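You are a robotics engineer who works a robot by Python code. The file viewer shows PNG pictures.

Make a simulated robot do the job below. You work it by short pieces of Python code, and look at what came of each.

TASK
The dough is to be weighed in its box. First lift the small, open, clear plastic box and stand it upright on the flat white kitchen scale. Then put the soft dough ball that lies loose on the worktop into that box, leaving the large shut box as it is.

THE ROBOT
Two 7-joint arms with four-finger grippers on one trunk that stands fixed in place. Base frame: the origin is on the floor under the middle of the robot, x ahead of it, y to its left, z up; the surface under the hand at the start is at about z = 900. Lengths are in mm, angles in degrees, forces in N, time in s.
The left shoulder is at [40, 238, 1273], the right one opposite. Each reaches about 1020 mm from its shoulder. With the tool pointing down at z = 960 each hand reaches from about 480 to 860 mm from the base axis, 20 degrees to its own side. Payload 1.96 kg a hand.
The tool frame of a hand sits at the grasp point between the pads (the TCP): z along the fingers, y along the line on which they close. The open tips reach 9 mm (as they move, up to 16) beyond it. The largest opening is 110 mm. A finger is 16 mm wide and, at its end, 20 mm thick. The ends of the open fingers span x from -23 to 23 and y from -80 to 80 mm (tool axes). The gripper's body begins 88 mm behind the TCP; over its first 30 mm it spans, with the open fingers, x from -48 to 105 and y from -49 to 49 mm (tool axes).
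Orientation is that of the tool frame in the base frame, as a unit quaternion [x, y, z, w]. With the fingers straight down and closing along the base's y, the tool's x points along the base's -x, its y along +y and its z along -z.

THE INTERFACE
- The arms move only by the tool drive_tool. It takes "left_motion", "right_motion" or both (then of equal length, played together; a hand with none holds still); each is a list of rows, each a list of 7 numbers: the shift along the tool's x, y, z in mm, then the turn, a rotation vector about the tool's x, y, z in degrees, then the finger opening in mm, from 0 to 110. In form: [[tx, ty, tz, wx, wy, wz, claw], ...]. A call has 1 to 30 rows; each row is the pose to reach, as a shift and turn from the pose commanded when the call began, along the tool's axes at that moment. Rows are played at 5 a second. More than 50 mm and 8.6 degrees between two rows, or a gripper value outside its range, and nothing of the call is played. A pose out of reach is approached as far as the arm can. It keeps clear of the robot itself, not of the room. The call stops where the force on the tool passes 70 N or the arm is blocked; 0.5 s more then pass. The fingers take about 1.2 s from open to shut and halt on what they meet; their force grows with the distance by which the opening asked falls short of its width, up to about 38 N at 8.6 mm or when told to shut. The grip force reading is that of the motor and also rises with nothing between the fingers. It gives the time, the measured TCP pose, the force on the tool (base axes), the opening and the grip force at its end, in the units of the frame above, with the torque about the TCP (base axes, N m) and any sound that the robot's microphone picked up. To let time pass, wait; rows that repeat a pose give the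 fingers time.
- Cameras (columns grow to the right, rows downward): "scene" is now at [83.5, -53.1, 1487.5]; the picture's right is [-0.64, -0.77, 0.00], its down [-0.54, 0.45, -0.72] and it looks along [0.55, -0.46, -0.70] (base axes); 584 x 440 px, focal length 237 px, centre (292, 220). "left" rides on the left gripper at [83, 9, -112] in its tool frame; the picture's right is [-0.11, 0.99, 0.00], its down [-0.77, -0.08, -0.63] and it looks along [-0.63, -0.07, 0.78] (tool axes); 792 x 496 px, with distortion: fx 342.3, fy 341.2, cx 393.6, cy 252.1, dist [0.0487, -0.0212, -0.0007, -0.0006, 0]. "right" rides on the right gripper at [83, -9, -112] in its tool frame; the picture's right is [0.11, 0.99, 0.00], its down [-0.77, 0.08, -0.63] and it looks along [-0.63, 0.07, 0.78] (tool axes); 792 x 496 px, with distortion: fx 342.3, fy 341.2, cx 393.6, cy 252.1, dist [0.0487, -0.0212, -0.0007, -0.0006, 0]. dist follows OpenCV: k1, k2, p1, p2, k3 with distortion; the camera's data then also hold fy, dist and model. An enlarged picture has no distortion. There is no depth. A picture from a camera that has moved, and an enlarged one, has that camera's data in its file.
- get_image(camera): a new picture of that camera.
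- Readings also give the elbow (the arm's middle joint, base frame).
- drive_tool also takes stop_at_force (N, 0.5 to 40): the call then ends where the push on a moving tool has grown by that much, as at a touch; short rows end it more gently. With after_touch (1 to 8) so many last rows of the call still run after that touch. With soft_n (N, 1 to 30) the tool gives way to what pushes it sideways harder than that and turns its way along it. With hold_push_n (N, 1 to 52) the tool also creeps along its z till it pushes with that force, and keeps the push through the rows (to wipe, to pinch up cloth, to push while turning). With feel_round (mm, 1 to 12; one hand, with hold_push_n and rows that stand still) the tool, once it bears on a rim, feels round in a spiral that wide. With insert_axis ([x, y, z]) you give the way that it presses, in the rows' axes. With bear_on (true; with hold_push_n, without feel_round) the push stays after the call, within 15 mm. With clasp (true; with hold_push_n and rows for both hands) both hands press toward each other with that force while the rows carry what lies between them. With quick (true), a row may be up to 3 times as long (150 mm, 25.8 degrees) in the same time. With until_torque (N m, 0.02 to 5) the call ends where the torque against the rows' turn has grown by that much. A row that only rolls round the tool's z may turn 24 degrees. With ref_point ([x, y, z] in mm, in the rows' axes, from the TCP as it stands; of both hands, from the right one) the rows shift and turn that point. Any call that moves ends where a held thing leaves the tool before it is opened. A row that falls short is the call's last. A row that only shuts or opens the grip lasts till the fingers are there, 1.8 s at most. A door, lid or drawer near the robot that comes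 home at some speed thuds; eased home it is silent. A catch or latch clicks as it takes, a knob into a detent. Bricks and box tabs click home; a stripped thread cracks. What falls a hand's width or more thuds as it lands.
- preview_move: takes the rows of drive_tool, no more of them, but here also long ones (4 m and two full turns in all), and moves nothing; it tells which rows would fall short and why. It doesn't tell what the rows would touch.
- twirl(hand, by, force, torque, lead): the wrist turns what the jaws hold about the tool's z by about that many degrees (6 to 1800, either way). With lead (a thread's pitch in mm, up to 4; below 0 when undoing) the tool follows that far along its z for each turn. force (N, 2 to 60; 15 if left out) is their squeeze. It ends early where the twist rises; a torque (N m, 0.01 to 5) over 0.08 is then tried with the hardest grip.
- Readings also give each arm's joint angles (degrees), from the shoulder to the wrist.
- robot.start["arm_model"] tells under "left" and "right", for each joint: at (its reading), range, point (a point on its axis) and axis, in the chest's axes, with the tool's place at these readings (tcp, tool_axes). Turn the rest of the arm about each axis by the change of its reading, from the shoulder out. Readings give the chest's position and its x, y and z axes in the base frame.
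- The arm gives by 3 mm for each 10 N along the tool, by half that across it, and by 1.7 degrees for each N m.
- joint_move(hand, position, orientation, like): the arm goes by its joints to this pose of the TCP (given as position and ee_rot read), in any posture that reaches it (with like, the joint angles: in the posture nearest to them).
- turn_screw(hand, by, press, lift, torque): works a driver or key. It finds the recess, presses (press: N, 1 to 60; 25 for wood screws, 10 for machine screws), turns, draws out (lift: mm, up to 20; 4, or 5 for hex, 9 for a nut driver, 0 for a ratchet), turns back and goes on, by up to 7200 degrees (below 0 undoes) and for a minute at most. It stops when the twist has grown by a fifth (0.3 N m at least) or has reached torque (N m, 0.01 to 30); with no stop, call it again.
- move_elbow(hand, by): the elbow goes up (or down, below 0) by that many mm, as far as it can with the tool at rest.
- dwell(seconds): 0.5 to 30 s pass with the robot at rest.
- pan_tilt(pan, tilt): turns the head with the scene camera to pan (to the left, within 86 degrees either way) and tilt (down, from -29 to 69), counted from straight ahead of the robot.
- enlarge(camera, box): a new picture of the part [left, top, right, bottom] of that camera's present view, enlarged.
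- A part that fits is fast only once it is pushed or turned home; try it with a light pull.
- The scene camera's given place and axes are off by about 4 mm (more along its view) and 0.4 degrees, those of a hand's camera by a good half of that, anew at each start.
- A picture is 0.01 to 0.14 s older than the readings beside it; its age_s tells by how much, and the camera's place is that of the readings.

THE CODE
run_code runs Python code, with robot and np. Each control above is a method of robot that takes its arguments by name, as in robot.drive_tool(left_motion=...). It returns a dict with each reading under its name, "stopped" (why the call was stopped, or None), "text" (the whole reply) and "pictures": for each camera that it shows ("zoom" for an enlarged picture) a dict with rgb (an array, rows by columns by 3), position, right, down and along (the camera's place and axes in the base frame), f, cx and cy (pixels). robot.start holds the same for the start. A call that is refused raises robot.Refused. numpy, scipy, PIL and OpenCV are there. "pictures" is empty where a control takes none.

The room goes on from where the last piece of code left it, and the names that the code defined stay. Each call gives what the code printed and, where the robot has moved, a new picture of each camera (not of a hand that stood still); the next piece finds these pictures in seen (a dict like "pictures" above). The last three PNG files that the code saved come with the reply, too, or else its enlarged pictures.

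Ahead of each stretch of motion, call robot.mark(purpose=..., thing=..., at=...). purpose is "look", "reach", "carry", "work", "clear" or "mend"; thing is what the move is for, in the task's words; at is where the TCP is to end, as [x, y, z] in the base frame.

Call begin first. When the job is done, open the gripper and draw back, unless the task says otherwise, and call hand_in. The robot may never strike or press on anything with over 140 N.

Request:
begin()

```text
The code runs in /workdir/runs/start0.
clock: 0.0
left_position: [445.3, -36.8, 1206.2]
left_ee_rot: [0.211, 0.977, -0.001, 0.0]
left_force: [0.5, 0.6, 0.9]
left_wrist_torque: [0.01, 0.01, 0.03]
left_width: 110.0
left_finger_force: 0.1
left_joint angles: [112.1, 13.4, -90.5, 109.2, -101.6, 105.7, -142.7]
left_elbow: [446.9, 308.3, 1437.8]
right_position: [495.6, -563.5, 1226.6]
right_ee_rot: [0.213, 0.977, -0.001, 0.001]
right_force: [-0.3, -0.3, 0.2]
right_wrist_torque: [0.03, -0.01, -0.02]
right_width: 109.9
right_finger_force: 0.0
right_joint angles: [97.2, -4.1, 71.0, 94.4, 27.4, 139.4, 58.1]
right_elbow: [482.3, -236.3, 1339.0]
chest position: [0.4, 0.2, 1272.5]
chest axes: [[1.0, 0.0, 0.0], [0.0, 1.0, 0.0], [0.0, 0.0, 1.0]]
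head pan, tilt: [-39.9, 44.3]
at 0 s; pictures: scene, right, left
```

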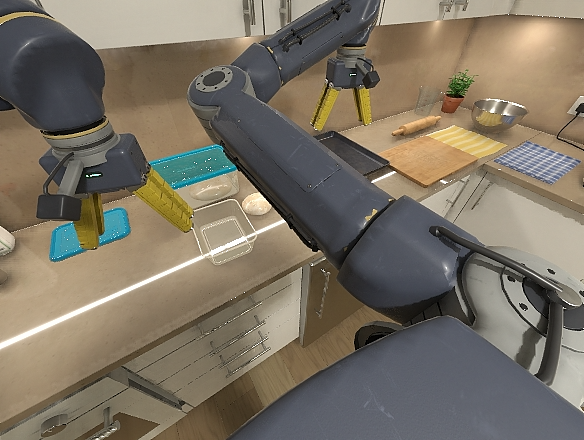

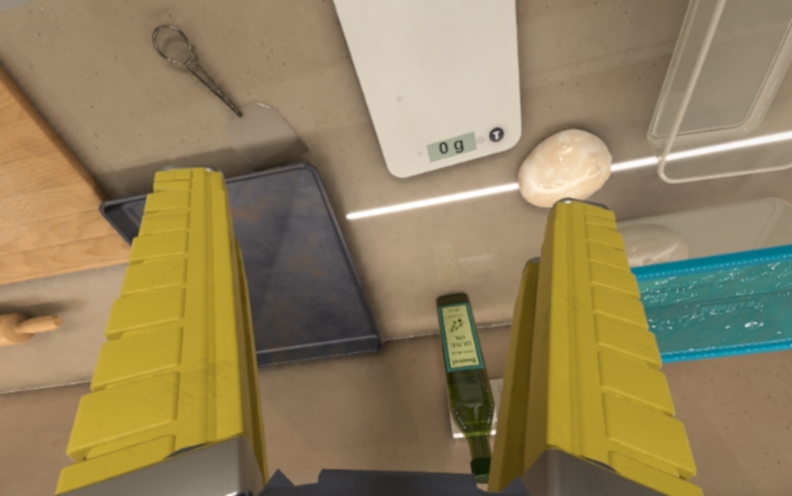

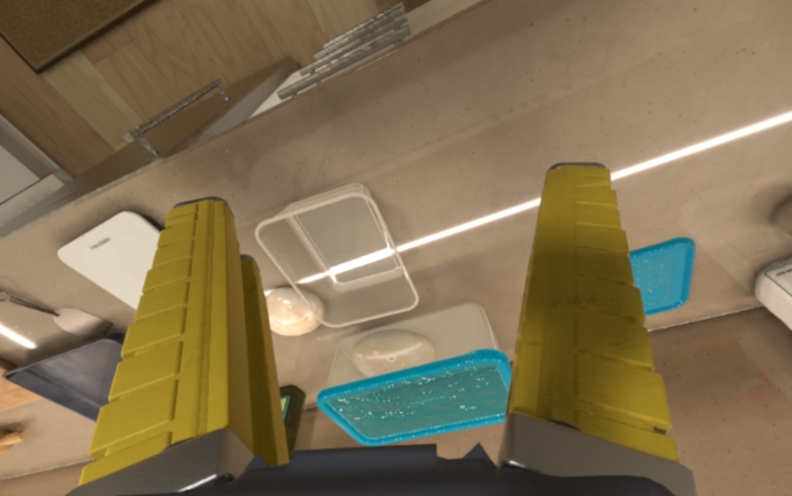

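```python
s=robot.start
print(s.keys())
for k,p in s['pictures'].items():
    print(k,{a:b for a,b in p.items() if a!='rgb'})
print(s['arm_model'])
r=robot.enlarge(camera='scene',box=[140,130,320,280])
print({a:b for a,b in r['pictures']['zoom'].items() if a!='rgb'})
Z1=r['pictures']['zoom']
Z2=robot.enlarge(camera='left',box=[230,160,450,350])['pictures']['zoom']
Z3=robot.enlarge(camera='right',box=[320,0,792,280])['pictures']['zoom']
print(Z1['rgb'].shape,Z2['rgb'].shape,Z3['rgb'].shape)
```

```text
dict_keys(['stopped', 'text', 'clock', 'left_position', 'left_ee_rot', 'left_force', 'left_wrist_torque', 'left_width', 'left_finger_force', 'left_joint angles', 'left_elbow', 'right_position', 'right_ee_rot', 'right_force', 'right_wrist_torque', 'right_width', 'right_finger_force', 'right_joint angles', 'right_elbow', 'chest position', 'chest axes', 'head pan, tilt', 'pictures', 'arm_model'])
scene {'position': array([  83.5,  -53.1, 1487.5]), 'right': array([-0.6416, -0.767 ,  0.    ]), 'down': array([-0.5357,  0.4481, -0.7157]), 'along': array([ 0.549 , -0.4592, -0.6984]), 'f': 236.9, 'cx': 292.0, 'cy': 220.0, 'age_s': 0.014}
right {'position': array([ 414.6, -534.9, 1339.4]), 'right': array([ 0.3165,  0.9486, -0.001 ]), 'down': array([ 0.7366, -0.2451,  0.6303]), 'along': array([ 0.5977, -0.2002, -0.7764]), 'f': 342.3, 'cx': 393.6, 'cy': 252.1, 'fy': 341.2, 'dist': array([ 0.0487, -0.0212, -0.0007, -0.0006,  0.    ]), 'model': 'radial', 'age_s': 0.025}
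left {'position': array([ 373.2,    6.4, 1317.8]), 'right': array([ 0.5068,  0.8621, -0.0023]), 'down': array([ 0.6702, -0.3923,  0.63  ]), 'along': array([ 0.5423, -0.3208, -0.7765]), 'f': 342.3, 'cx': 393.6, 'cy': 252.1, 'fy': 341.2, 'dist': array([ 0.0487, -0.0212, -0.0007, -0.0006,  0.    ]), 'model': 'radial', 'age_s': 0.038}
{'left': {'at': [112.06, 13.44, -90.47, 109.25, -101.61, 105.74, -142.65], 'range': [[-66.0, 170.0], [-23.0, 147.0], [-147.0, 147.0], [2.0, 144.0], [-164.0, 164.0], [-164.0, 164.0], [-172.0, 172.0]], 'point': [[40.0, 161.1, 0.0], [40.0, 238.3, 0.0], [159.7, 269.2, 48.5], [446.1, 309.0, 164.3], [466.7, 196.3, 171.6], [445.4, -36.0, 161.1], [445.4, -36.1, 106.1]], 'axis': [[0.0, -1.0, 0.0], [-0.3757, 0.0, 0.9268], [-0.9014, -0.2325, -0.3654], [0.3739, 0.008, -0.9274], [0.0908, 0.9948, 0.0452], [0.7632, 0.4104, 0.4991], [0.0007, 0.0014, 1.0]], 'slides': [False, False, False, False, False, False, False], 'tcp': [445.3, -36.4, -66.8], 'tool_axes': [[-0.9106, 0.4133, 0.0], [0.4133, 0.9106, -0.0016], [-0.0007, -0.0014, -1.0]]}, 'right': {'at': [97.19, -4.13, 71.0, 94.37, 27.42, 139.44, 58.12], 'range': [[-66.0, 170.0], [-23.0, 147.0], [-147.0, 147.0], [2.0, 144.0], [-164.0, 164.0], [-164.0, 164.0], [-172.0, 172.0]], 'point': [[40.0, -161.1, 0.0], [40.0, -238.3, 0.0], [171.4, -228.7, 16.6], [478.8, -237.6, 66.2], [506.1, -341.6, 106.5], [494.8, -562.5, 181.4], [494.8, -562.6, 126.4]], 'axis': [[0.0, -1.0, 0.0], [0.1252, 0.0, -0.9921], [0.9896, 0.0721, 0.1249], [0.1416, -0.3247, -0.9352], [-0.0487, -0.9458, 0.321], [0.4788, -0.7227, -0.4985], [0.0009, -0.0016, -1.0]], 'slides': [False, False, False, False, False, False, False], 'tcp': [495.0, -562.9, -46.4], 'tool_axes': [[-0.9093, 0.4161, -0.0015], [0.4161, 0.9093, -0.0011], [0.0009, -0.0016, -1.0]]}}
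{'position': array([  83.5,  -53.1, 1487.5]), 'right': array([-0.6416, -0.767 ,  0.    ]), 'down': array([-0.5357,  0.4481, -0.7157]), 'along': array([ 0.549 , -0.4592, -0.6984]), 'f': 695.0, 'cx': 473.9, 'cy': 264.0, 'age_s': 0.014}
(440, 584, 3) (498, 792, 3) (498, 792, 3)
at 0 s; pictures: 002_zoom.png, 003_zoom.png, 004_zoom.png
```

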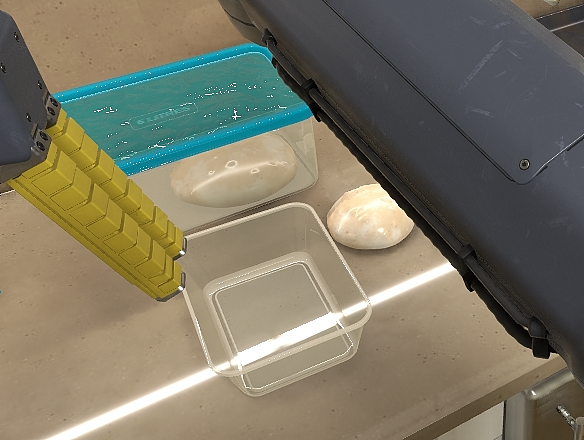

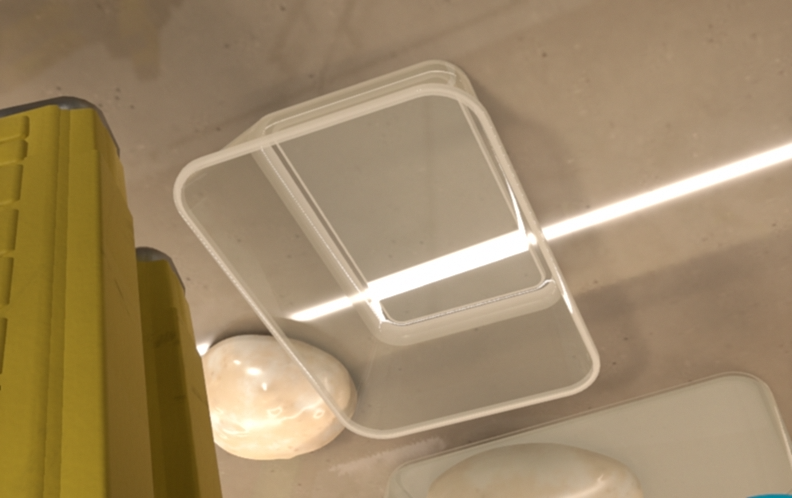

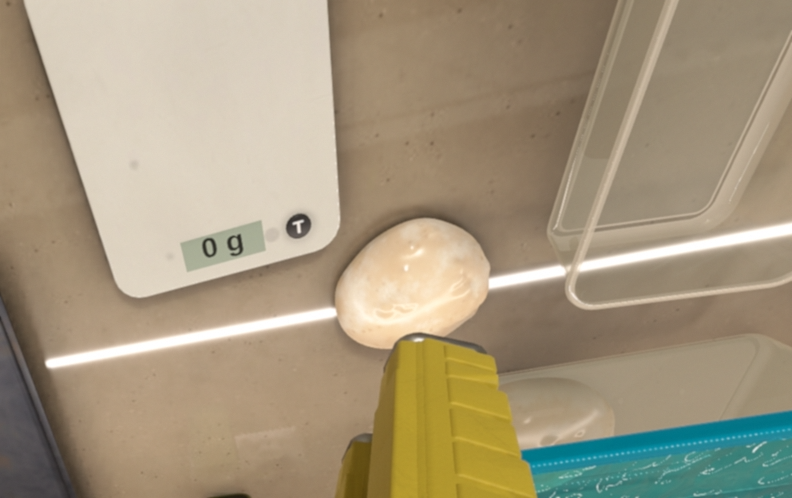

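```python
import cv2
from PIL import Image, ImageDraw
from scipy.spatial.transform import Rotation as Rot
from scipy.optimize import least_squares
np.set_printoptions(precision=1,suppress=True)
def ray(p,u,v):
    f=p['f'];fy=p.get('fy',f)
    if p.get('dist') is not None:
        K=np.array([[f,0,p['cx']],[0,fy,p['cy']],[0,0,1.]])
        x,y=cv2.undistortPoints(np.array([[[u,v]]],float),K,np.array(p['dist'],float))[0,0]
    else: x,y=(u-p['cx'])/f,(v-p['cy'])/fy
    d=x*np.array(p['right'])+y*np.array(p['down'])+np.array(p['along'])
    return np.array(p['position'],float),d/np.linalg.norm(d)
def onz(p,u,v,z):
    o,d=ray(p,u,v); return o+d*(z-o[2])/d[2]
def proj(p,X):
    X=np.atleast_2d(X)-np.array(p['position'])
    c=np.c_[X@p['right'],X@p['down'],X@p['along']]
    f=p['f'];fy=p.get('fy',f)
    K=np.array([[f,0,p['cx']],[0,fy,p['cy']],[0,0,1.]])
    D=np.array(p['dist'],float) if p.get('dist') is not None else np.zeros(5)
    return cv2.projectPoints(c,np.zeros(3),np.zeros(3),K,D)[0][:,0]
def tri(*obs):
    A=np.zeros((3,3));b=np.zeros(3);rs=[]
    for p,u,v in obs:
        o,d=ray(p,u,v);M=np.eye(3)-np.outer(d,d);A+=M;b+=M@o;rs.append((o,M))
    X=np.linalg.solve(A,b)
    return X,np.array([np.linalg.norm(M@(X-o)) for o,M in rs])
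S0=s['pictures']['scene'];L0=s['pictures']['left'];R0=s['pictures']['right']
print('far right rim',tri((Z1,303,206),(Z2,368,433),(Z3,575,302)))
print('near right rim',tri((Z1,367,318),(Z2,182,178)))
print('near left rim',tri((Z1,220,373),(Z2,462,92)))
print('bottom near left',tri((Z1,248,394),(Z2,455,65)))
print('dough',tri((Z1,370,216),(Z2,278,396),(Z3,412,284)))
for z in (900,):
  print('counter edge',onz(S0,130,362,z),onz(S0,300,262,z),onz(L0,0,238,z),onz(L0,480,3,z))
  print('wall',onz(R0,380,342,z),onz(L0,700,320,z))
for z in (900,915,925):
  print(z,'scale',[onz(R0,u,v,z) for u,v in [(391,181),(523,146),(334,0),(515,0)]],[onz(L0,u,v,z) for u,v in [(54,254),(130,208),(138,309)]])
Z4=robot.enlarge(camera='left',box=[0,180,200,340])['pictures']['zoom']
Z5=robot.enlarge(camera='left',box=[270,270,540,470])['pictures']['zoom']
Z6=robot.enlarge(camera='scene',box=[230,0,480,200])['pictures']['zoom']
```

```text
far right rim (array([ 691.9, -299.8,  971.5]), array([2.5, 1.8, 1. ]))
near right rim (array([ 500.2, -263.5,  968.2]), array([0.8, 0.8]))
near left rim (array([ 526.2, -121.3,  973.6]), array([0.8, 0.8]))
bottom near left (array([ 540.5, -140.1,  908.1]), array([0.9, 0.9]))
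dough (array([ 685.1, -383.3,  910.6]), array([3.8, 2.8, 4. ]))
counter edge [430.9 120.9 900. ] [ 391.3 -341.9  900. ] [ 347.1 -656.9  900. ] [437.6  65.2 900. ]
wall [ 974.8 -752.3  900. ] [1084.3  233.7  900. ]
900 scale [array([ 628.7, -610.6,  900. ]), array([ 636.2, -430.7,  900. ]), array([ 418.7, -600.7,  900. ]), array([ 477.4, -425.8,  900. ])] [array([ 404.4, -619.7,  900. ]), array([ 410.5, -443.8,  900. ]), array([ 548.4, -625. ,  900. ])]
915 scale [array([ 621.4, -608.1,  915. ]), array([ 628.6, -434.2,  915. ]), array([ 418.5, -598.4,  915. ]), array([ 475.2, -429.5,  915. ])] [array([ 403.3, -597.2,  915. ]), array([ 409.1, -427.7,  915. ]), array([ 542.1, -602.3,  915. ])]
925 scale [array([ 616.5, -606.3,  925. ]), array([ 623.6, -436.6,  925. ]), array([ 418.4, -596.9,  925. ]), array([ 473.8, -432. ,  925. ])] [array([ 402.6, -582.2,  925. ]), array([ 408.3, -416.9,  925. ]), array([ 537.9, -587.2,  925. ])]
at 0 s; pictures: 005_zoom.png, 006_zoom.png, 007_zoom.png
```

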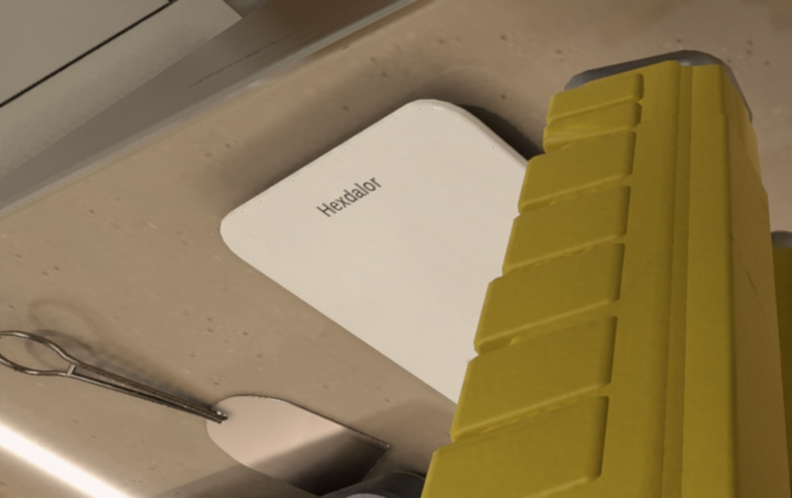

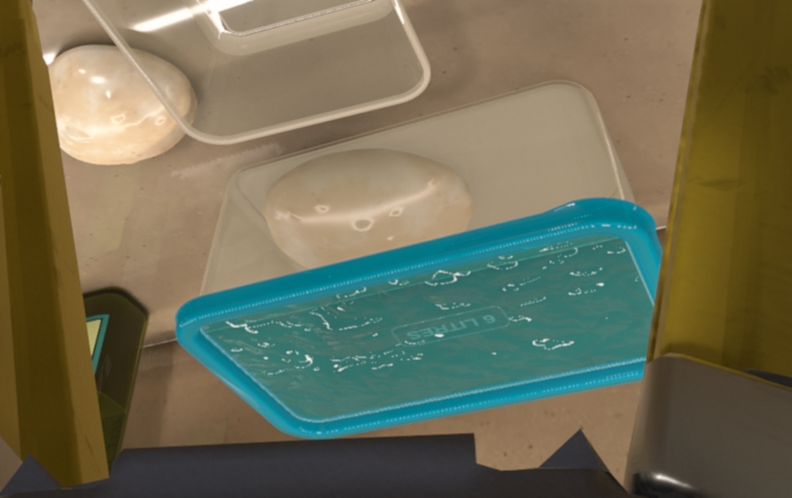

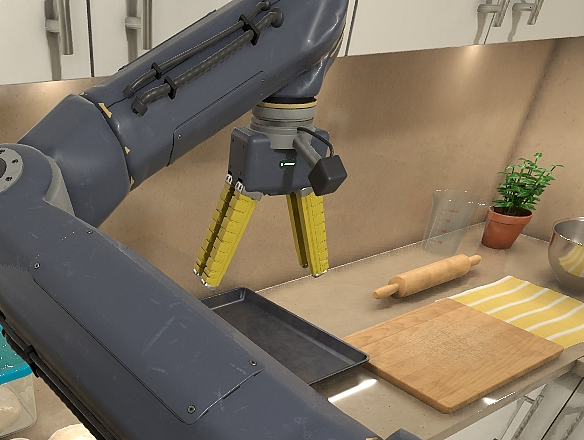

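```python
def rr_sd(P,cx,cy,th,a,b,r):
    c,s_=np.cos(th),np.sin(th)
    d=P[:,:2]-[cx,cy]
    q=np.abs(np.c_[d@[c,s_],d@[-s_,c]])-[a-r,b-r]
    return np.linalg.norm(np.maximum(q,0),axis=1)+np.minimum(q.max(1),0)-r
def rr_pts(cx,cy,th,a,b,r,z):
    pts=[]
    for k,(sx,sy) in enumerate([(1,1),(-1,1),(-1,-1),(1,-1)]):
        for t in np.linspace(0,np.pi/2,8)+k*np.pi/2:
            pts.append([sx*(a-r)+r*np.cos(t),sy*(b-r)+r*np.sin(t)])
    pts=np.array(pts+[pts[0]])
    pts=np.vstack([np.linspace(p,q,6)[:-1] for p,q in zip(pts[:-1],pts[1:])]+[pts[:1]])
    c,s_=np.cos(th),np.sin(th)
    return np.c_[cx+pts@[c,-s_],cy+pts@[s_,c],np.full(len(pts),z)]
def fit_rr(obs,x0):
    def res(x):
        P=np.array([onz(p,u,v,x[6]) for p,l in obs for u,v in l])
        return rr_sd(P,*x[:6])
    o=least_squares(res,x0,loss='soft_l1')
    return o.x,o.fun
def overlay(p,curves,name,sc=1):
    im=Image.fromarray(p['rgb']).convert('RGB');im=im.resize((im.width*sc,im.height*sc),Image.LANCZOS);d=ImageDraw.Draw(im)
    for C in curves:
        uv=proj(p,C)*sc
        if len(uv)==1: d.ellipse([*(uv[0]-3),*(uv[0]+3)],outline='red')
        else: d.line([tuple(x) for x in uv],fill='red',width=1)
    im.save(name)
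obs=[(Z2,[(180,195),(195,166),(250,146),(320,123),(400,95),(440,89),(475,107),(500,160),(540,245),(575,315),(595,360),(585,386),(520,405),(450,421),(385,434),(350,425),(300,365),(250,300),(210,243)]),
(Z1,[(200,233),(250,217),(290,205),(310,209),(335,250),(355,283),(369,310),(358,326),(320,340),(270,358),(230,373),(213,366),(200,332),(190,305)]),
(Z3,[(668,5),(640,85),(610,170),(580,250),(570,285),(590,306),(650,301),(720,292),(785,284)])]
box,e=fit_rr(obs,[610,-210,-0.17,100,78,18,971]);print(box,np.degrees(box[2]),e)
obs=[(Z3,[(27,5),(60,105),(90,195),(115,275),(138,297),(200,284),(270,264),(320,249),(339,225),(335,130),(329,10)]),
(Z4,[(221,228),(232,209),(300,169),(380,119),(420,99),(455,106),(500,141),(520,158),(235,256),(300,300),(380,352),(450,398)])]
scale,e=fit_rr(obs,[518,-518,-0.03,112,85,15,916]);print(scale,np.degrees(scale[2]),e)
print('display',[onz(Z3,u,v,scale[6]) for u,v in [(181,243),(262,221),(265,252),(187,272),(298,226),(298,212)]])
overlay(Z2,[rr_pts(*box)],'a.png');overlay(Z3,[rr_pts(*box),rr_pts(*scale)],'b.png');overlay(Z1,[rr_pts(*box)],'c.png',2)
```

```text
[ 609.5 -212.6   -0.2  104.6   78.1   23.8  971.1] -10.446863435661463 [-1.2 -0.2  0.5  0.4  1.2  0.9  0.4 -0.9 -0.7  0.5  0.2  0.4 -0.  -0.7
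 -2.2 -1.3  0.1  0.3 -1.4  3.2  2.8  1.8  1.2  0.1 -0.3 -0.2  0.9 -0.9
 -3.4 -1.2 -0.2 -0.1 -0.   1.4  0.8  0.2  0.7 -1.  -2.2 -0.8 -1.4  2. ]
[ 513.8 -515.8   -0.   110.1   85.7   21.1  917.1] -2.141995905230893 [-0.2 -0.7 -1.3 -0.7  0.1  1.2  0.1 -0.9 -1.6 -1.2 -0.5 -0.8  0.4 -0.4
 -0.3  0.6  1.5  0.8  0.7  2.   2.   0.8  0.1]
display [array([ 587.6, -548.9,  917.1]), array([ 590.3, -488.8,  917.1]), array([ 614.3, -490.8,  917.1]), array([ 611.3, -550.5,  917.1]), array([ 602.3, -464.5,  917.1]), array([ 592.1, -463.1,  917.1])]
at 0 s; pictures: a.png, b.png, c.png
```

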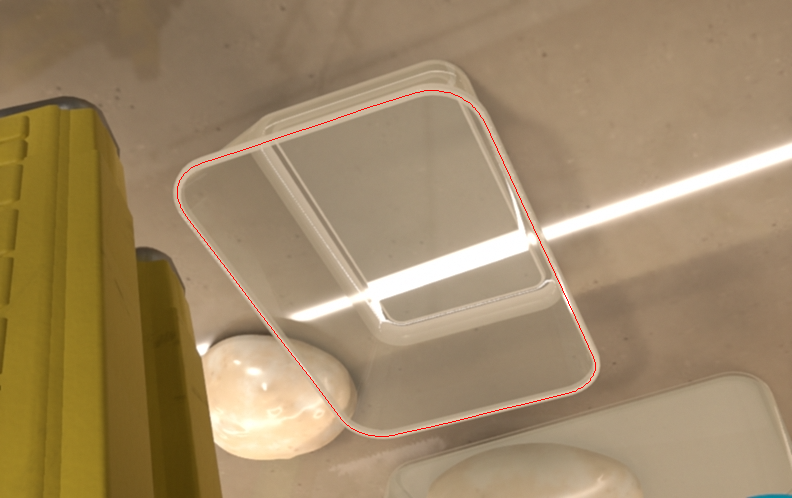

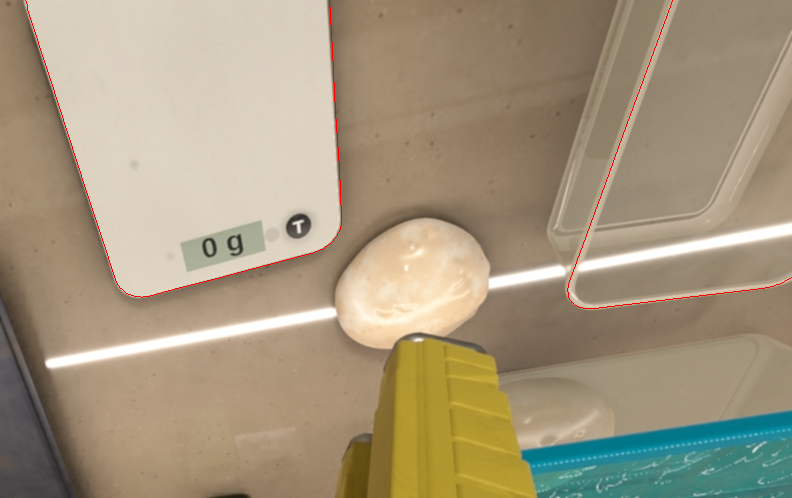

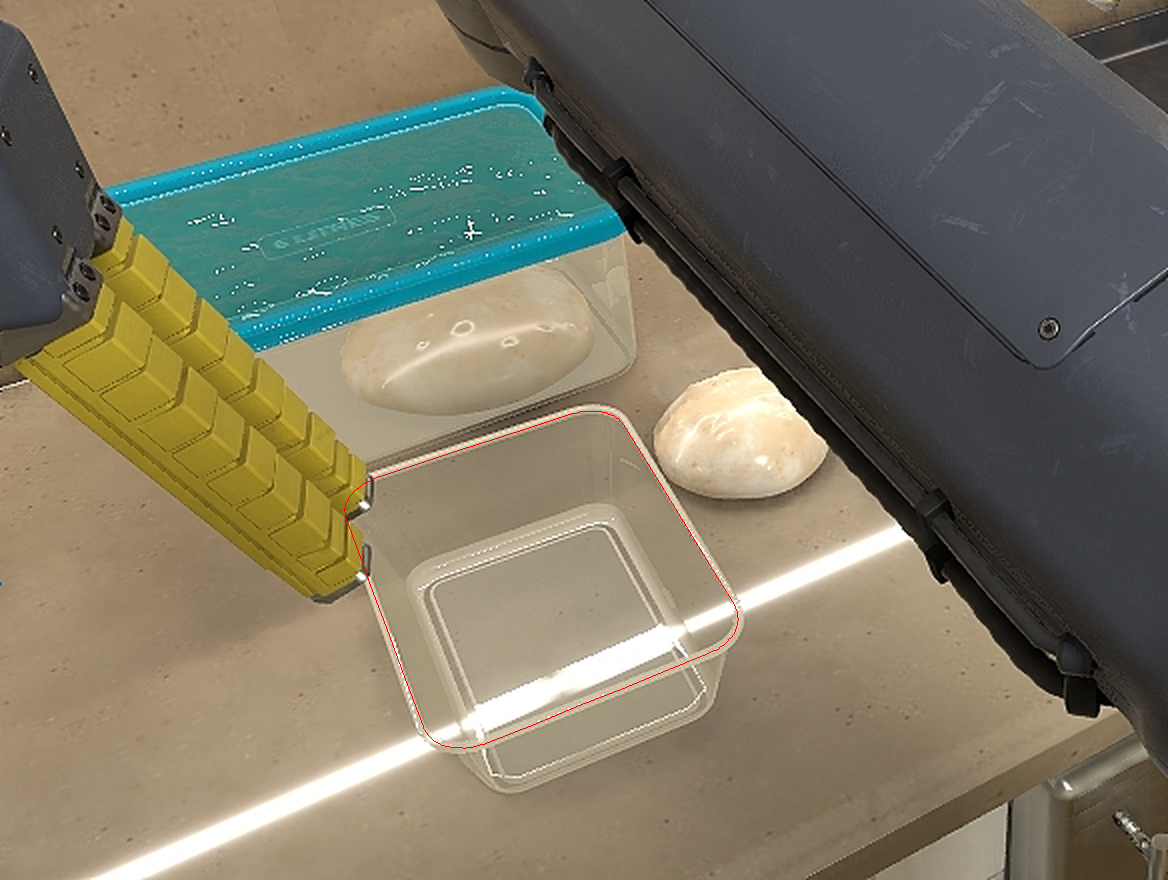

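```python
D1=robot.enlarge(camera='scene',box=[190,180,290,275])['pictures']['zoom']
D2=robot.enlarge(camera='left',box=[240,265,380,350])['pictures']['zoom']
D3=robot.enlarge(camera='right',box=[500,105,690,225])['pictures']['zoom']
```

```text
at 0 s; pictures: 008_zoom.png, 009_zoom.png, 010_zoom.png
```

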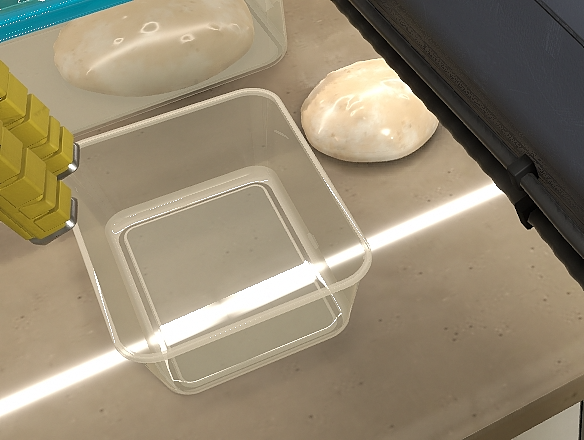

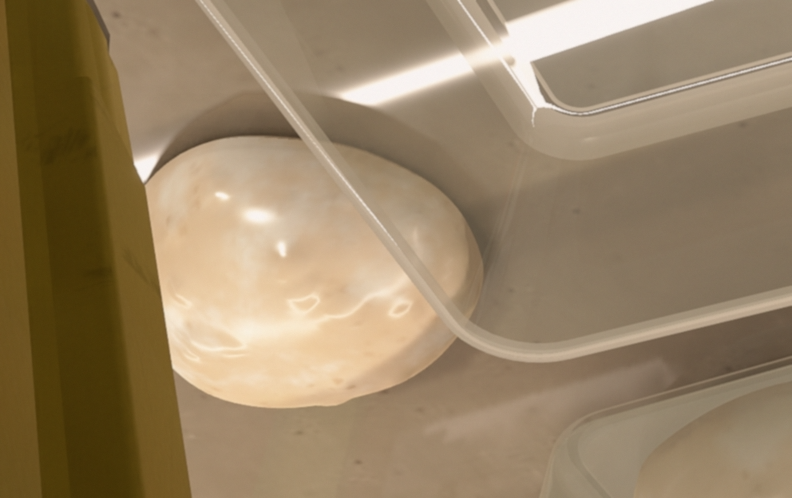

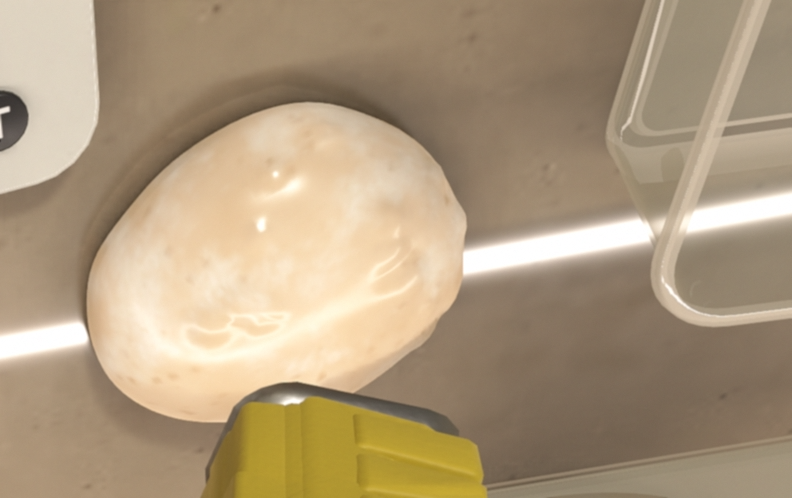

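```python
dob=[(D1,[(301,115),(307,97),(325,78),(345,66),(375,59),(438,123),(428,140),(405,156),(370,162),(335,158),(312,145),(303,130)]),
(D2,[(147,182),(180,153),(230,137),(285,137),(360,150),(420,178),(460,212),(481,260),(478,295),(445,350),(400,383),(340,403),(280,408),(220,398),(178,372)]),
(D3,[(87,305),(97,255),(135,202),(190,150),(250,115),(305,102),(360,113),(410,138),(445,178),(465,220),(462,280),(435,328),(395,365),(355,391),(215,421),(160,414),(120,392),(95,350)])]
def fit_ell(dob,x0):
    def res(x):
        c=x[:3];R=Rot.from_euler('z',x[6]).as_matrix();ax=x[3:6];out=[]
        for p,l in dob:
            for u,v in l:
                o,d=ray(p,u,v);o2=R.T@(o-c)/ax;d2=R.T@d/ax;d2/=np.linalg.norm(d2)
                q=o2-(o2@d2)*d2;n=np.linalg.norm(q)
                out.append((n-1)/np.linalg.norm(q/n/ax))
        return np.array(out)
    o=least_squares(res,x0);return o.x,o.fun
dg,e=fit_ell(dob,[685,-383,915,45,60,25,0]);print(dg,np.degrees(dg[6]),e)
# bottom outer outline of the box
obs=[(D1,[(107,225),(120,211),(180,191),(250,168),(275,175),(300,220),(350,322),(335,338),(260,368),(195,392),(170,390),(152,365),(125,280)]),
(Z2,[(255,125),(300,102),(380,73),(440,61),(470,85),(560,295),(540,308),(470,327),(400,344),(375,335),(330,272),(280,198)])]
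bb,e=fit_rr(obs,[610,-210,-0.17,90,68,18,905]);print(bb,np.degrees(bb[2]),e)
obs=[(D1,[(120,235),(135,223),(200,201),(250,183),(268,190),(300,245),(340,315),(330,328),(260,357),(195,382),(175,378),(150,315)]),
(Z2,[(268,130),(330,103),(435,72),(455,80),(548,275),(535,287),(470,305),(400,323),(382,315),(330,230)])]
bb2,e=fit_rr(obs,[610,-210,-0.17,90,68,18,905]);print(bb2,np.degrees(bb2[2]),e)
print('big lid near right corner',tri((Z5,185,325),(Z1,312,108)))
print('big lid', [onz(Z5,u,v,1020) for u,v in [(180,320),(640,205),(300,435)]])
print('big bottom', [onz(Z5,u,v,900) for u,v in [(235,172),(580,83)]])
print('bottle',onz(R0,452,298,900))
print('server tip',tri((Z4,389,446),(R0,307,149)),'neck',tri((Z4,225,417),(R0,241,114)))
overlay(D1,[rr_pts(*box),rr_pts(*bb)],'a.png',2)
```

```text
[ 684.4 -386.4  912.    53.7   57.5   28.9   -0.2] -12.165463342784035 [-0.7 -0.7 -0.5  0.8  1.8 -0.9  0.1  0.1 -2.1 -1.7 -0.7 -0.9 -0.7  1.3
  1.1 -0.3 -0.3  0.5  1.9  2.1  1.  -0.7 -0.8 -0.5  0.3  0.9 -1.   0.1
 -0.  -1.8 -0.5  1.7  2.4  0.3 -1.  -1.6  0.1  1.4  1.1 -0.2 -0.9 -2.
  0.2  1.3  0.2]
[ 608.4 -212.3   -0.2   91.1   63.7   20.9  912.4] -10.504177034595084 [ 1.   2.8  1.1  0.7  0.5 -0.3  1.1  2.   0.8 -0.9  0.1  2.  -1.5 -2.4
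 -0.8  0.3 -0.3 -0.5 -0.1 -2.2 -1.8 -1.3 -0.9  0.1  0.4]
[ 606.6 -211.     3.    78.6   55.3    8.7  908.6] 169.86043011312907 [-0.2  3.5  2.1  2.   0.5  1.   1.2  0.3 -0.1 -1.9  0.  -0.5 -0.3  2.2
 -0.1  0.4  0.2 -1.7 -1.6 -2.5 -1.6 -3.7]
big lid near right corner (array([ 791.1, -382.3, 1024. ]), array([1., 1.]))
big lid [array([ 791.5, -387.6, 1020. ]), array([ 822.1,  -74.8, 1020. ]), array([ 985.4, -417.7, 1020. ])]
big bottom [array([ 801.4, -366.8,  900. ]), array([841.7, -95.5, 900. ])]
bottle [ 891.2 -580.3  900. ]
server tip (array([ 551.5, -701.7,  898.2]), array([0.9, 0.9])) neck (array([ 486.2, -756.7,  900.3]), array([0.9, 0.9]))
at 0 s; pictures: a.png
```

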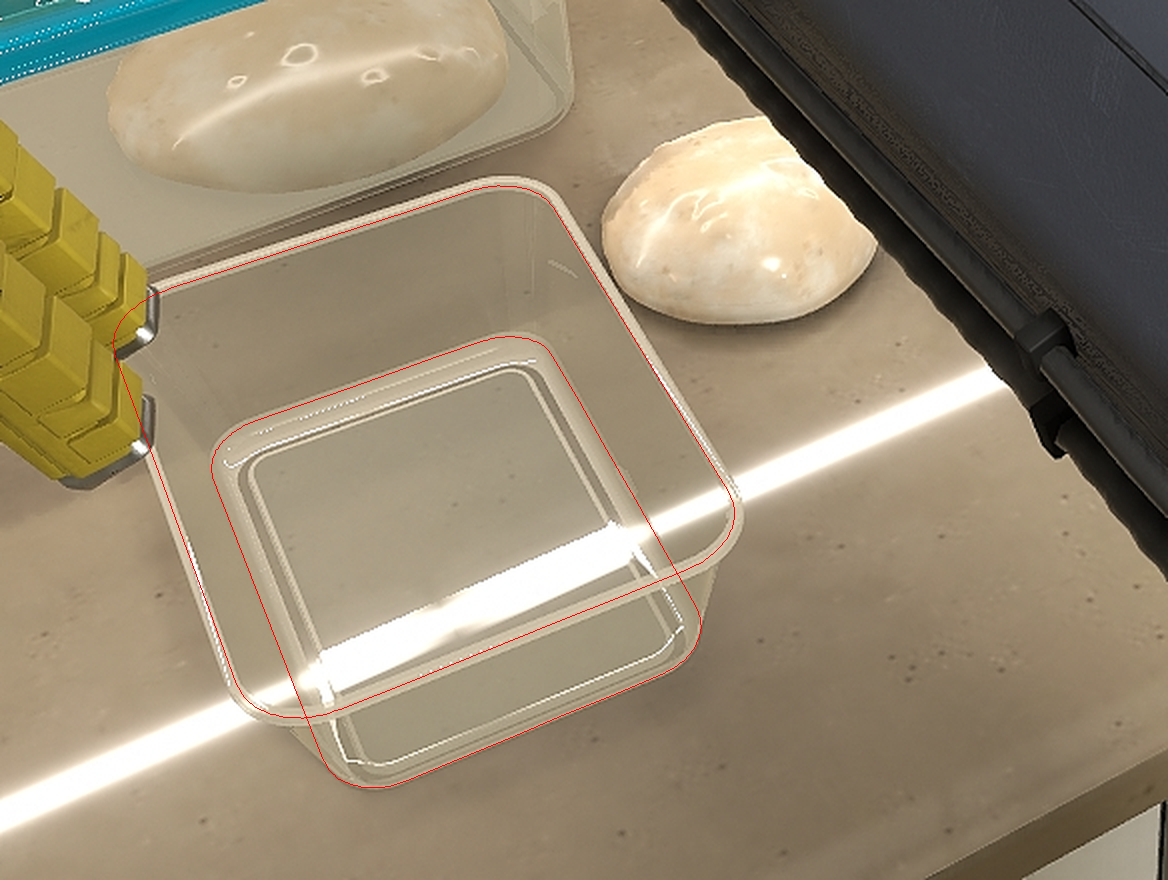

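```python
from scipy.interpolate import CubicSpline, PchipInterpolator
from scipy.spatial.transform import Slerp
def ori(yaw,roll=0,pitch=0):
    return Rot.from_euler('ZYX',[yaw,pitch,roll],degrees=True)*Rot.from_matrix(np.diag([-1.,1,-1]))
cmd={'p':np.array(s['right_position'],float),'R':Rot.from_quat(s['right_ee_rot']),'w':110.}
def to_rows(poses):
    rows=[]
    for p,R,w in poses:
        rows.append([*map(float,cmd['R'].inv().apply(np.array(p)-cmd['p'])),*map(float,(cmd['R'].inv()*R).as_rotvec(degrees=True)),float(np.clip(w,0,110))])
    return rows
def bez(ctrl,t):
    P=np.array(ctrl,float)[None].repeat(len(t),0);t=np.array(t)[:,None,None]
    while P.shape[1]>1: P=P[:,:-1]*(1-t)+P[:,1:]*t
    return P[:,0]
def ease(x): x=np.clip(x,0,1); return x*x*(3-2*x)
def path(ctrl,R,w,n,rspan=(0,1),wspan=(0,1)):
    t=np.linspace(0,1,400);C=bez([cmd['p']]+list(ctrl),t);L=np.r_[0,np.cumsum(np.linalg.norm(np.diff(C,axis=0),axis=1))]
    sl=Slerp([0,1],Rot.concatenate([cmd['R'],R]));out=[]
    for k in range(1,n+1):
        a=ease(k/n);p=np.array([np.interp(a*L[-1],L,C[:,i]) for i in range(3)])
        out.append((p,sl(float(np.clip((a-rspan[0])/(rspan[1]-rspan[0]),0,1))),cmd['w']+(w-cmd['w'])*np.clip((a-wspan[0])/(wspan[1]-wspan[0]),0,1)))
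    return out
def show(r):
    print('stopped',r['stopped'])
    for k in ['clock','right_position','right_ee_rot','right_force','right_wrist_torque','right_width','right_finger_force','right_joint angles','right_elbow']: print(' ',k,r[k])
    for l in r['text'].splitlines():
        if not l.startswith(('left','right','chest','clock','head')): print(' |',l)
def go(poses,**kw):
    r=robot.drive_tool(right_motion=to_rows(poses),**kw)
    if r['stopped'] is None: cmd.update(p=np.array(poses[-1][0],float),R=poses[-1][1],w=poses[-1][2])
    else: cmd.update(p=np.array(r['right_position'],float),R=Rot.from_quat(r['right_ee_rot']))
    show(r);return r
th=box[2];bu=np.array([np.cos(th),np.sin(th),0]);bn=np.array([-np.sin(th),np.cos(th),0])
Rg=ori(np.degrees(th),6)
rim=np.array([box[0],box[1],971])-bn*77
pre=rim-Rg.apply([0,0,1])*50
print(rim,pre)
P=path([[540,-420,1190],pre-Rg.apply([0,0,1])*90,pre],Rg,50,15)
print(robot.preview_move(right_motion=to_rows(P+[(rim+Rg.apply([0,0,20]),Rg,50),([590,-300,1030],Rg,0),([494,-590,1030],ori(-2,6),0),([494,-590,968],ori(-2,6),0),([494,-590,1050],ori(-2,6),0),([684,-386,1050],ori(-40),110),([684,-386,915],ori(-40),110)]))['text'])
```

```text
[ 595.6 -288.3  971. ] [ 594.6 -293.4 1020.7]
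right hand would fall short: row 6, 7, 8, 9, 10, 11, 12, 13, 14, 15, 16, 17, 18 (row 6: the arm would meet the other arm; short by 32.0 mm and 1.0 degrees; another posture of the arm reaches the last pose)
at 0 s; pictures: scene
```

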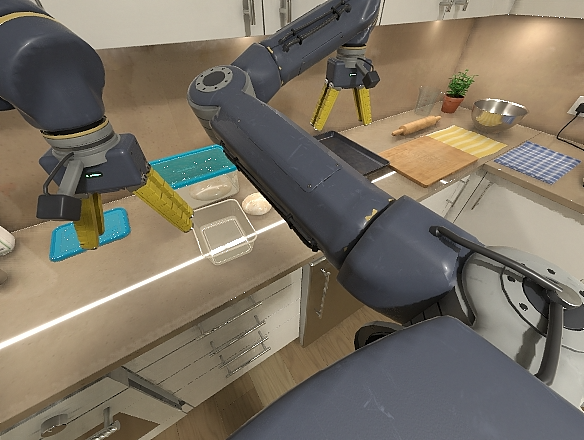

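```python
Lp=np.array(s['left_position'],float);LR=Rot.from_quat(s['left_ee_rot'])
def lrows(d,n,m,R=None):
    rv=np.zeros(3) if R is None else (LR.inv()*R).as_rotvec(degrees=True)
    return [[*map(float,LR.inv().apply(np.array(d)*ease(k/m))),*map(float,rv*ease(k/m)),110.] for k in range(1,n+1)]
rest=[(rim+Rg.apply([0,0,20]),Rg,50),([590,-300,1030],Rg,0),([494,-590,1030],ori(-2,6),0),([494,-590,968],ori(-2,6),0),([494,-590,1050],ori(-2,6),0),([684,-386,1050],ori(-40),110),([684,-386,915],ori(-40),110)]
for d in ([0,60,0],[0,100,0],[0,150,0],[0,200,0],[0,250,0],[0,300,0]):
    print(d,robot.preview_move(right_motion=to_rows(P+rest),left_motion=lrows(d,len(P+rest),12))['text'].splitlines()[:-1])
# left hand on the left wall?
Rl=ori(np.degrees(th),-6)
def lto(poses): return [[*map(float,LR.inv().apply(np.array(p)-Lp)),*map(float,(LR.inv()*R).as_rotvec(degrees=True)),w] for p,R,w in poses]
print(robot.preview_move(left_motion=lto([([623,-135,1020],Rl,50),([623,-139,951],Rl,50),([623,-139,1020],Rl,50),([500,-440,1020],ori(-2,-6),50),([500,-440,968],ori(-2,-6),50)]))['text'])
```

```text
[0, 60, 0] []
[0, 100, 0] []
[0, 150, 0] []
[0, 200, 0] []
[0, 250, 0] []
[0, 300, 0] []
left hand would fall short: row 4, 5 (row 4: joint 2 at its end (1 is at the shoulder); short by 139.0 mm and 3.0 degrees; no clear posture reaches the last pose from here)
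at 0 s; pictures: scene
```

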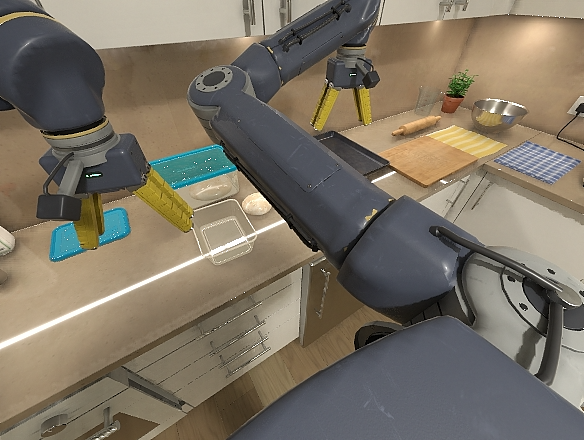

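```python
for d in ([0,60,0],[0,100,0],[0,150,0],[0,200,0],[0,250,0],[0,300,0]):
    print(d,robot.preview_move(right_motion=to_rows(P+rest),left_motion=lrows(d,len(P+rest),12))['text'])
# cupboards: lower front edge seen in the scene picture
for z in (1380,1400,1420,1440):
    print(z,onz(S0,110,48,z),onz(S0,250,37,z),onz(S0,400,24,z))
```

```text
[0, 60, 0] every row is in reach
[0, 100, 0] right hand would fall short: row 9, 10, 11, 12, 13, 14, 15, 16, 17, 18 (row 9: the arm would meet the other arm; short by 36.0 mm and 2.0 degrees; another posture of the arm reaches the last pose)
[0, 150, 0] right hand would fall short: row 9, 10, 11, 12, 13, 14, 15, 16, 17, 18 (row 9: joint 2, 6 at its end (1 is at the shoulder); short by 17.0 mm and 1.0 degrees; another posture of the arm reaches the last pose)
[0, 200, 0] right hand would fall short: row 9, 10, 11, 12, 13, 14, 15, 16, 17, 18 (row 9: joint 2, 6 at its end (1 is at the shoulder); short by 17.0 mm and 1.0 degrees; another posture of the arm reaches the last pose)
[0, 250, 0] right hand would fall short: row 9, 10, 11, 12, 13, 14, 15, 16, 17, 18 (row 9: joint 2, 6 at its end (1 is at the shoulder); short by 17.0 mm and 1.0 degrees; another posture of the arm reaches the last pose)
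[0, 300, 0] right hand would fall short: row 9, 10, 11, 12, 13, 14, 15, 16, 17, 18 (row 9: joint 2, 6 at its end (1 is at the shoulder); short by 17.0 mm and 1.0 degrees; another posture of the arm reaches the last pose)
1380 [ 943.9 -170.5 1380. ] [ 878.7 -547.5 1380. ] [  791.4 -1246.4  1380. ]
1400 [ 783.8 -148.7 1400. ] [ 730.8 -455.5 1400. ] [  659.7 -1024.4  1400. ]
1420 [ 623.8 -126.8 1420. ] [ 582.8 -363.6 1420. ] [ 528.  -802.4 1420. ]
1440 [ 463.7 -105.  1440. ] [ 434.9 -271.6 1440. ] [ 396.3 -580.4 1440. ]
at 0 s; pictures: scene
```

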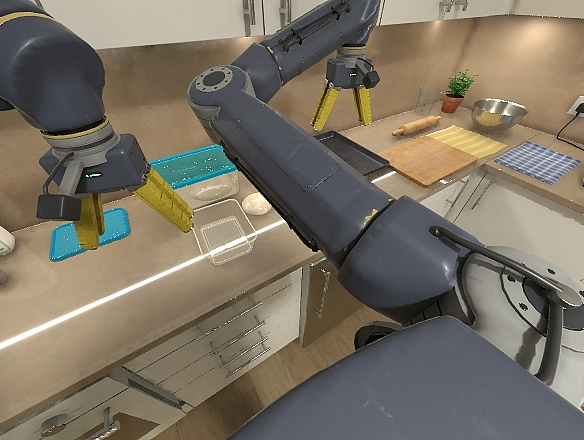

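```python
AM=s['arm_model'];CH=np.array(s['chest position'],float)
def fk(q,h='right'):
    m=AM[h];R=np.eye(3);t=np.zeros(3);pts=[]
    for i in range(7):
        p=np.array(m['point'][i]);a=np.array(m['axis'][i]);a=a/np.linalg.norm(a)
        pts.append(R@p+t+CH)
        Ri=Rot.from_rotvec(a*np.radians(q[i]-m['at'][i])).as_matrix()
        t=R@(p-Ri@p)+t;R=R@Ri
    return R@np.array(m['tcp'])+t+CH,Rot.from_matrix(R@np.array(m['tool_axes']).T),np.array(pts)
rg=np.array(AM['right']['range']);q0=np.array(AM['right']['at'])
def ik(p,R,qs,fix=None):
    def res(q):
        a,b,_=fk(q);r=[*(a-p),*(300*(b.inv()*R).as_rotvec())]
        r+= [q[2]-fix] if fix is not None else list(0.01*(q-qs))
        return r
    o=least_squares(res,np.clip(qs,rg[:,0]+.1,rg[:,1]-.1),bounds=(rg[:,0],rg[:,1]));return o.x,np.linalg.norm(o.fun[:6])
for name,p,R in [('start',cmd['p'],cmd['R']),('pre',pre,Rg)]:
    print(name);q=q0.copy()
    for f in range(90,-121,-15):
        q,e=ik(p,R,q,f);print(q,round(e,1),fk(q)[2][3])
```

```text
start
[111.8  -6.5  90.   94.3  32.5 110.5  80.9] 0.0 [ 452.1 -221.  1437.2]
[100.3  -5.   75.   94.3  29.9 132.2  64. ] 0.0 [ 475.4 -231.6 1360.1]
[ 90.3  -1.   61.6  94.3  13.2 164.   36.4] 0.3 [ 483.3 -259.3 1290.4]
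[ 89.9  -1.1  61.1  94.5  13.4 164.   36.3] 3.0 [ 483.4 -258.6 1287.9]
[ 89.6  -1.2  60.6  94.8  13.6 164.   36.3] 5.7 [ 483.5 -257.9 1285.4]
[ 89.2  -1.2  60.1  95.   13.9 164.   36.3] 8.4 [ 483.6 -257.2 1282.9]
[ 88.9  -1.3  59.6  95.2  14.1 164.   36.3] 11.0 [ 483.7 -256.6 1280.4]
[ 88.5  -1.4  59.1  95.5  14.3 164.   36.2] 13.7 [ 483.8 -255.9 1277.9]
[ 88.2  -1.4  58.6  95.7  14.5 164.   36.2] 16.4 [ 483.8 -255.3 1275.4]
[ 87.8  -1.5  58.2  95.9  14.8 164.   36.3] 19.0 [ 483.9 -254.7 1273. ]
[ 87.5  -1.5  57.7  96.1  15.  164.   36.3] 21.7 [ 483.9 -254.1 1270.5]
[ 87.1  -1.6  57.2  96.3  15.2 164.   36.3] 24.3 [ 483.9 -253.6 1268. ]
[ 86.8  -1.6  56.7  96.6  15.4 164.   36.3] 27.0 [ 483.9 -253.  1265.6]
[ 86.4  -1.7  56.2  96.8  15.6 164.   36.3] 29.6 [ 483.8 -252.5 1263.1]
[ 86.1  -1.7  55.7  96.9  15.8 164.   36.4] 32.3 [ 483.8 -251.9 1260.7]
pre
[ 67.5 -23.   59.5  93.2  40.6 164.   57. ] 44.3 [ 433.4  -91.4 1127.8]
[ 66.5 -23.   58.   93.4  41.5 164.   57.8] 43.4 [ 431.   -91.  1121.6]
[ 65.4 -23.   56.4  93.6  42.5 164.   58.6] 43.1 [ 428.3  -90.5 1115.3]
[ 64.4 -23.   54.8  93.9  43.5 164.   59.5] 43.2 [ 425.4  -90.1 1108.8]
[ 63.3 -23.   53.2  94.2  44.5 164.   60.4] 43.8 [ 422.3  -89.6 1102.2]
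[ 62.1 -23.   51.5  94.6  45.6 164.   61.3] 44.9 [ 419.1  -89.  1095.5]
[ 61.  -23.   49.9  95.   46.6 164.   62.2] 46.5 [ 415.6  -88.5 1088.8]
[ 59.8 -23.   48.2  95.4  47.7 164.   63.2] 48.5 [ 412.   -87.9 1082. ]
[ 58.7 -23.   46.5  95.9  48.7 164.   64.1] 50.8 [ 408.3  -87.3 1075.4]
[ 57.6 -23.   44.9  96.4  49.7 164.   65.1] 53.4 [ 404.5  -86.7 1068.9]
[ 56.5 -23.   43.3  96.9  50.6 164.   66. ] 56.2 [ 400.7  -86.1 1062.7]
[ 55.4 -23.   41.8  97.5  51.5 164.   66.9] 59.1 [ 396.8  -85.5 1056.6]
[ 54.4 -23.   40.3  98.   52.3 164.   67.8] 62.2 [ 393.   -84.9 1050.8]
[ 53.4 -23.   38.9  98.6  53.1 164.   68.7] 65.2 [ 389.2  -84.3 1045.3]
[ 52.4 -23.   37.5  99.1  53.8 164.   69.6] 68.3 [ 385.5  -83.7 1040.1]
at 0 s; pictures: none, as the robot has not moved
```

```python
rng=np.random.default_rng(0)
def allsol(p,R,n=120):
    out=[]
    for _ in range(n):
        q,e=ik(np.array(p,float),R,rng.uniform(rg[:,0],rg[:,1]))
        if e<0.5 and all(np.abs(q-o).max()>14 for o in out): out.append(q)
    return sorted(out,key=lambda q:np.linalg.norm(q-q0))
sol=allsol(pre,Rg,100)
for q in sol:
    T=np.array([fk(q0+(q-q0)*t)[0] for t in np.linspace(0,1,15)])
    dev=np.linalg.norm(T-np.linspace(T[0],T[-1],15),axis=1).max()
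    print(q,'elbow',fk(q)[2][3],'dev',round(dev),'minz',round(T[:,2].min()),'maxx',round(T[:,0].max()))
q=q0.copy()
for f in range(75,148,12):
    q,e=ik(cmd['p'],cmd['R'],q,f);print(q,round(e,1),fk(q)[2][3])
```

```text
[122.4 -16.7 147.  101.1  47.5  57.2 117.5] elbow [ 417.5 -128.  1478.9] dev 65 minz 1021 maxx 595
[ 122.4  -16.7  147.   101.  -102.1  -57.2  -32. ] elbow [ 417.6 -128.1 1478.8] dev 345 minz 1021 maxx 668
[  87.1   50.8  -89.6  101.  -120.1  100.3 -150.4] elbow [ 345.5 -560.  1257.3] dev 581 minz 1021 maxx 595
[  96.5   50.1 -103.4  101.1  122.2  -90.3   86.8] elbow [ 348.  -556.8 1299.8] dev 808 minz 1021 maxx 691
[-55.1 147.   27.2 101.  137.6 -50.7  60.2] elbow [ 368.5 -466.5 1465.2] dev 784 minz 1021 maxx 705
[  82.9   50.6  -83.5  101.1  121.7 -104.8   93.5] elbow [ 344.8 -559.2 1238.7] dev 762 minz 1021 maxx 692
[ 113.8   44.  -130.7  101.1  126.5  -69.8   75.8] elbow [ 356.3 -527.4 1388.6] dev 863 minz 1021 maxx 683
[  71.4   48.6  -66.3  101.  -137.4  118.7 -160.4] elbow [ 343.6 -550.  1184.7] dev 518 minz 1021 maxx 595
[ 100.9   49.2 -110.   101.  -106.9   85.6 -145.2] elbow [ 349.4 -553.  1320.4] dev 634 minz 1021 maxx 595
[ 122.4   36.5 -147.   101.   133.4  -55.9   65.4] elbow [ 364.6 -486.9 1445.4] dev 891 minz 1021 maxx 674
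[  71.5   48.6  -66.4  101.1  122.9 -118.6  100. ] elbow [ 343.7 -550.1 1185.1] dev 719 minz 1021 maxx 694
[-66.  136.1  49.1 101.  126.6 -69.6  75.7] elbow [ 356.4 -526.9 1389.5] dev 782 minz 1021 maxx 692
[ 112.2   45.  -127.8  101.   -94.3   72.1 -142.8] elbow [ 355.  -532.5 1378.8] dev 680 minz 1021 maxx 595
[ -55.1  147.    27.1  101.   -69.    50.7 -146.5] elbow [ 368.4 -466.5 1465.3] dev 610 minz 1021 maxx 603
[ 122.4   36.5 -147.   101.   -76.3   55.9 -144.3] elbow [ 364.6 -487.1 1445.3] dev 733 minz 1021 maxx 595
[  56.7   41.   -41.8  101.1  131.  -146.8  115.4] elbow [ 345.3 -511.6 1101.9] dev 651 minz 1021 maxx 686
[  52.8   37.   -33.8  101.1  141.2 -164.   128. ] elbow [ 347.2 -489.8 1073.8] dev 626 minz 1021 maxx 666
[100.3  -5.   75.   94.3  29.9 132.2  64. ] 0.0 [ 475.4 -231.6 1360.1]
[109.5  -6.4  87.   94.3  32.6 114.4  77.8] 0.0 [ 457.9 -221.4 1422.1]
[118.7  -5.9  99.   94.3  31.2  99.5  89.8] 0.0 [ 431.8 -224.8 1481.2]
[127.9  -3.5 111.   94.3  26.6  86.5 101.8] 0.0 [ 397.9 -241.9 1535.4]
[136.7   1.  123.   94.3  18.1  75.3 115.3] 0.0 [ 356.8 -273.5 1581.6]
[144.9   7.7 135.   94.3   4.8  66.8 131.2] 0.0 [ 310.  -320.2 1615.3]
[152.1  16.5 147.   94.3 -13.9  62.9 149.4] 0.0 [ 260.8 -380.6 1630.3]
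at 0 s; pictures: none, as the robot has not moved
```

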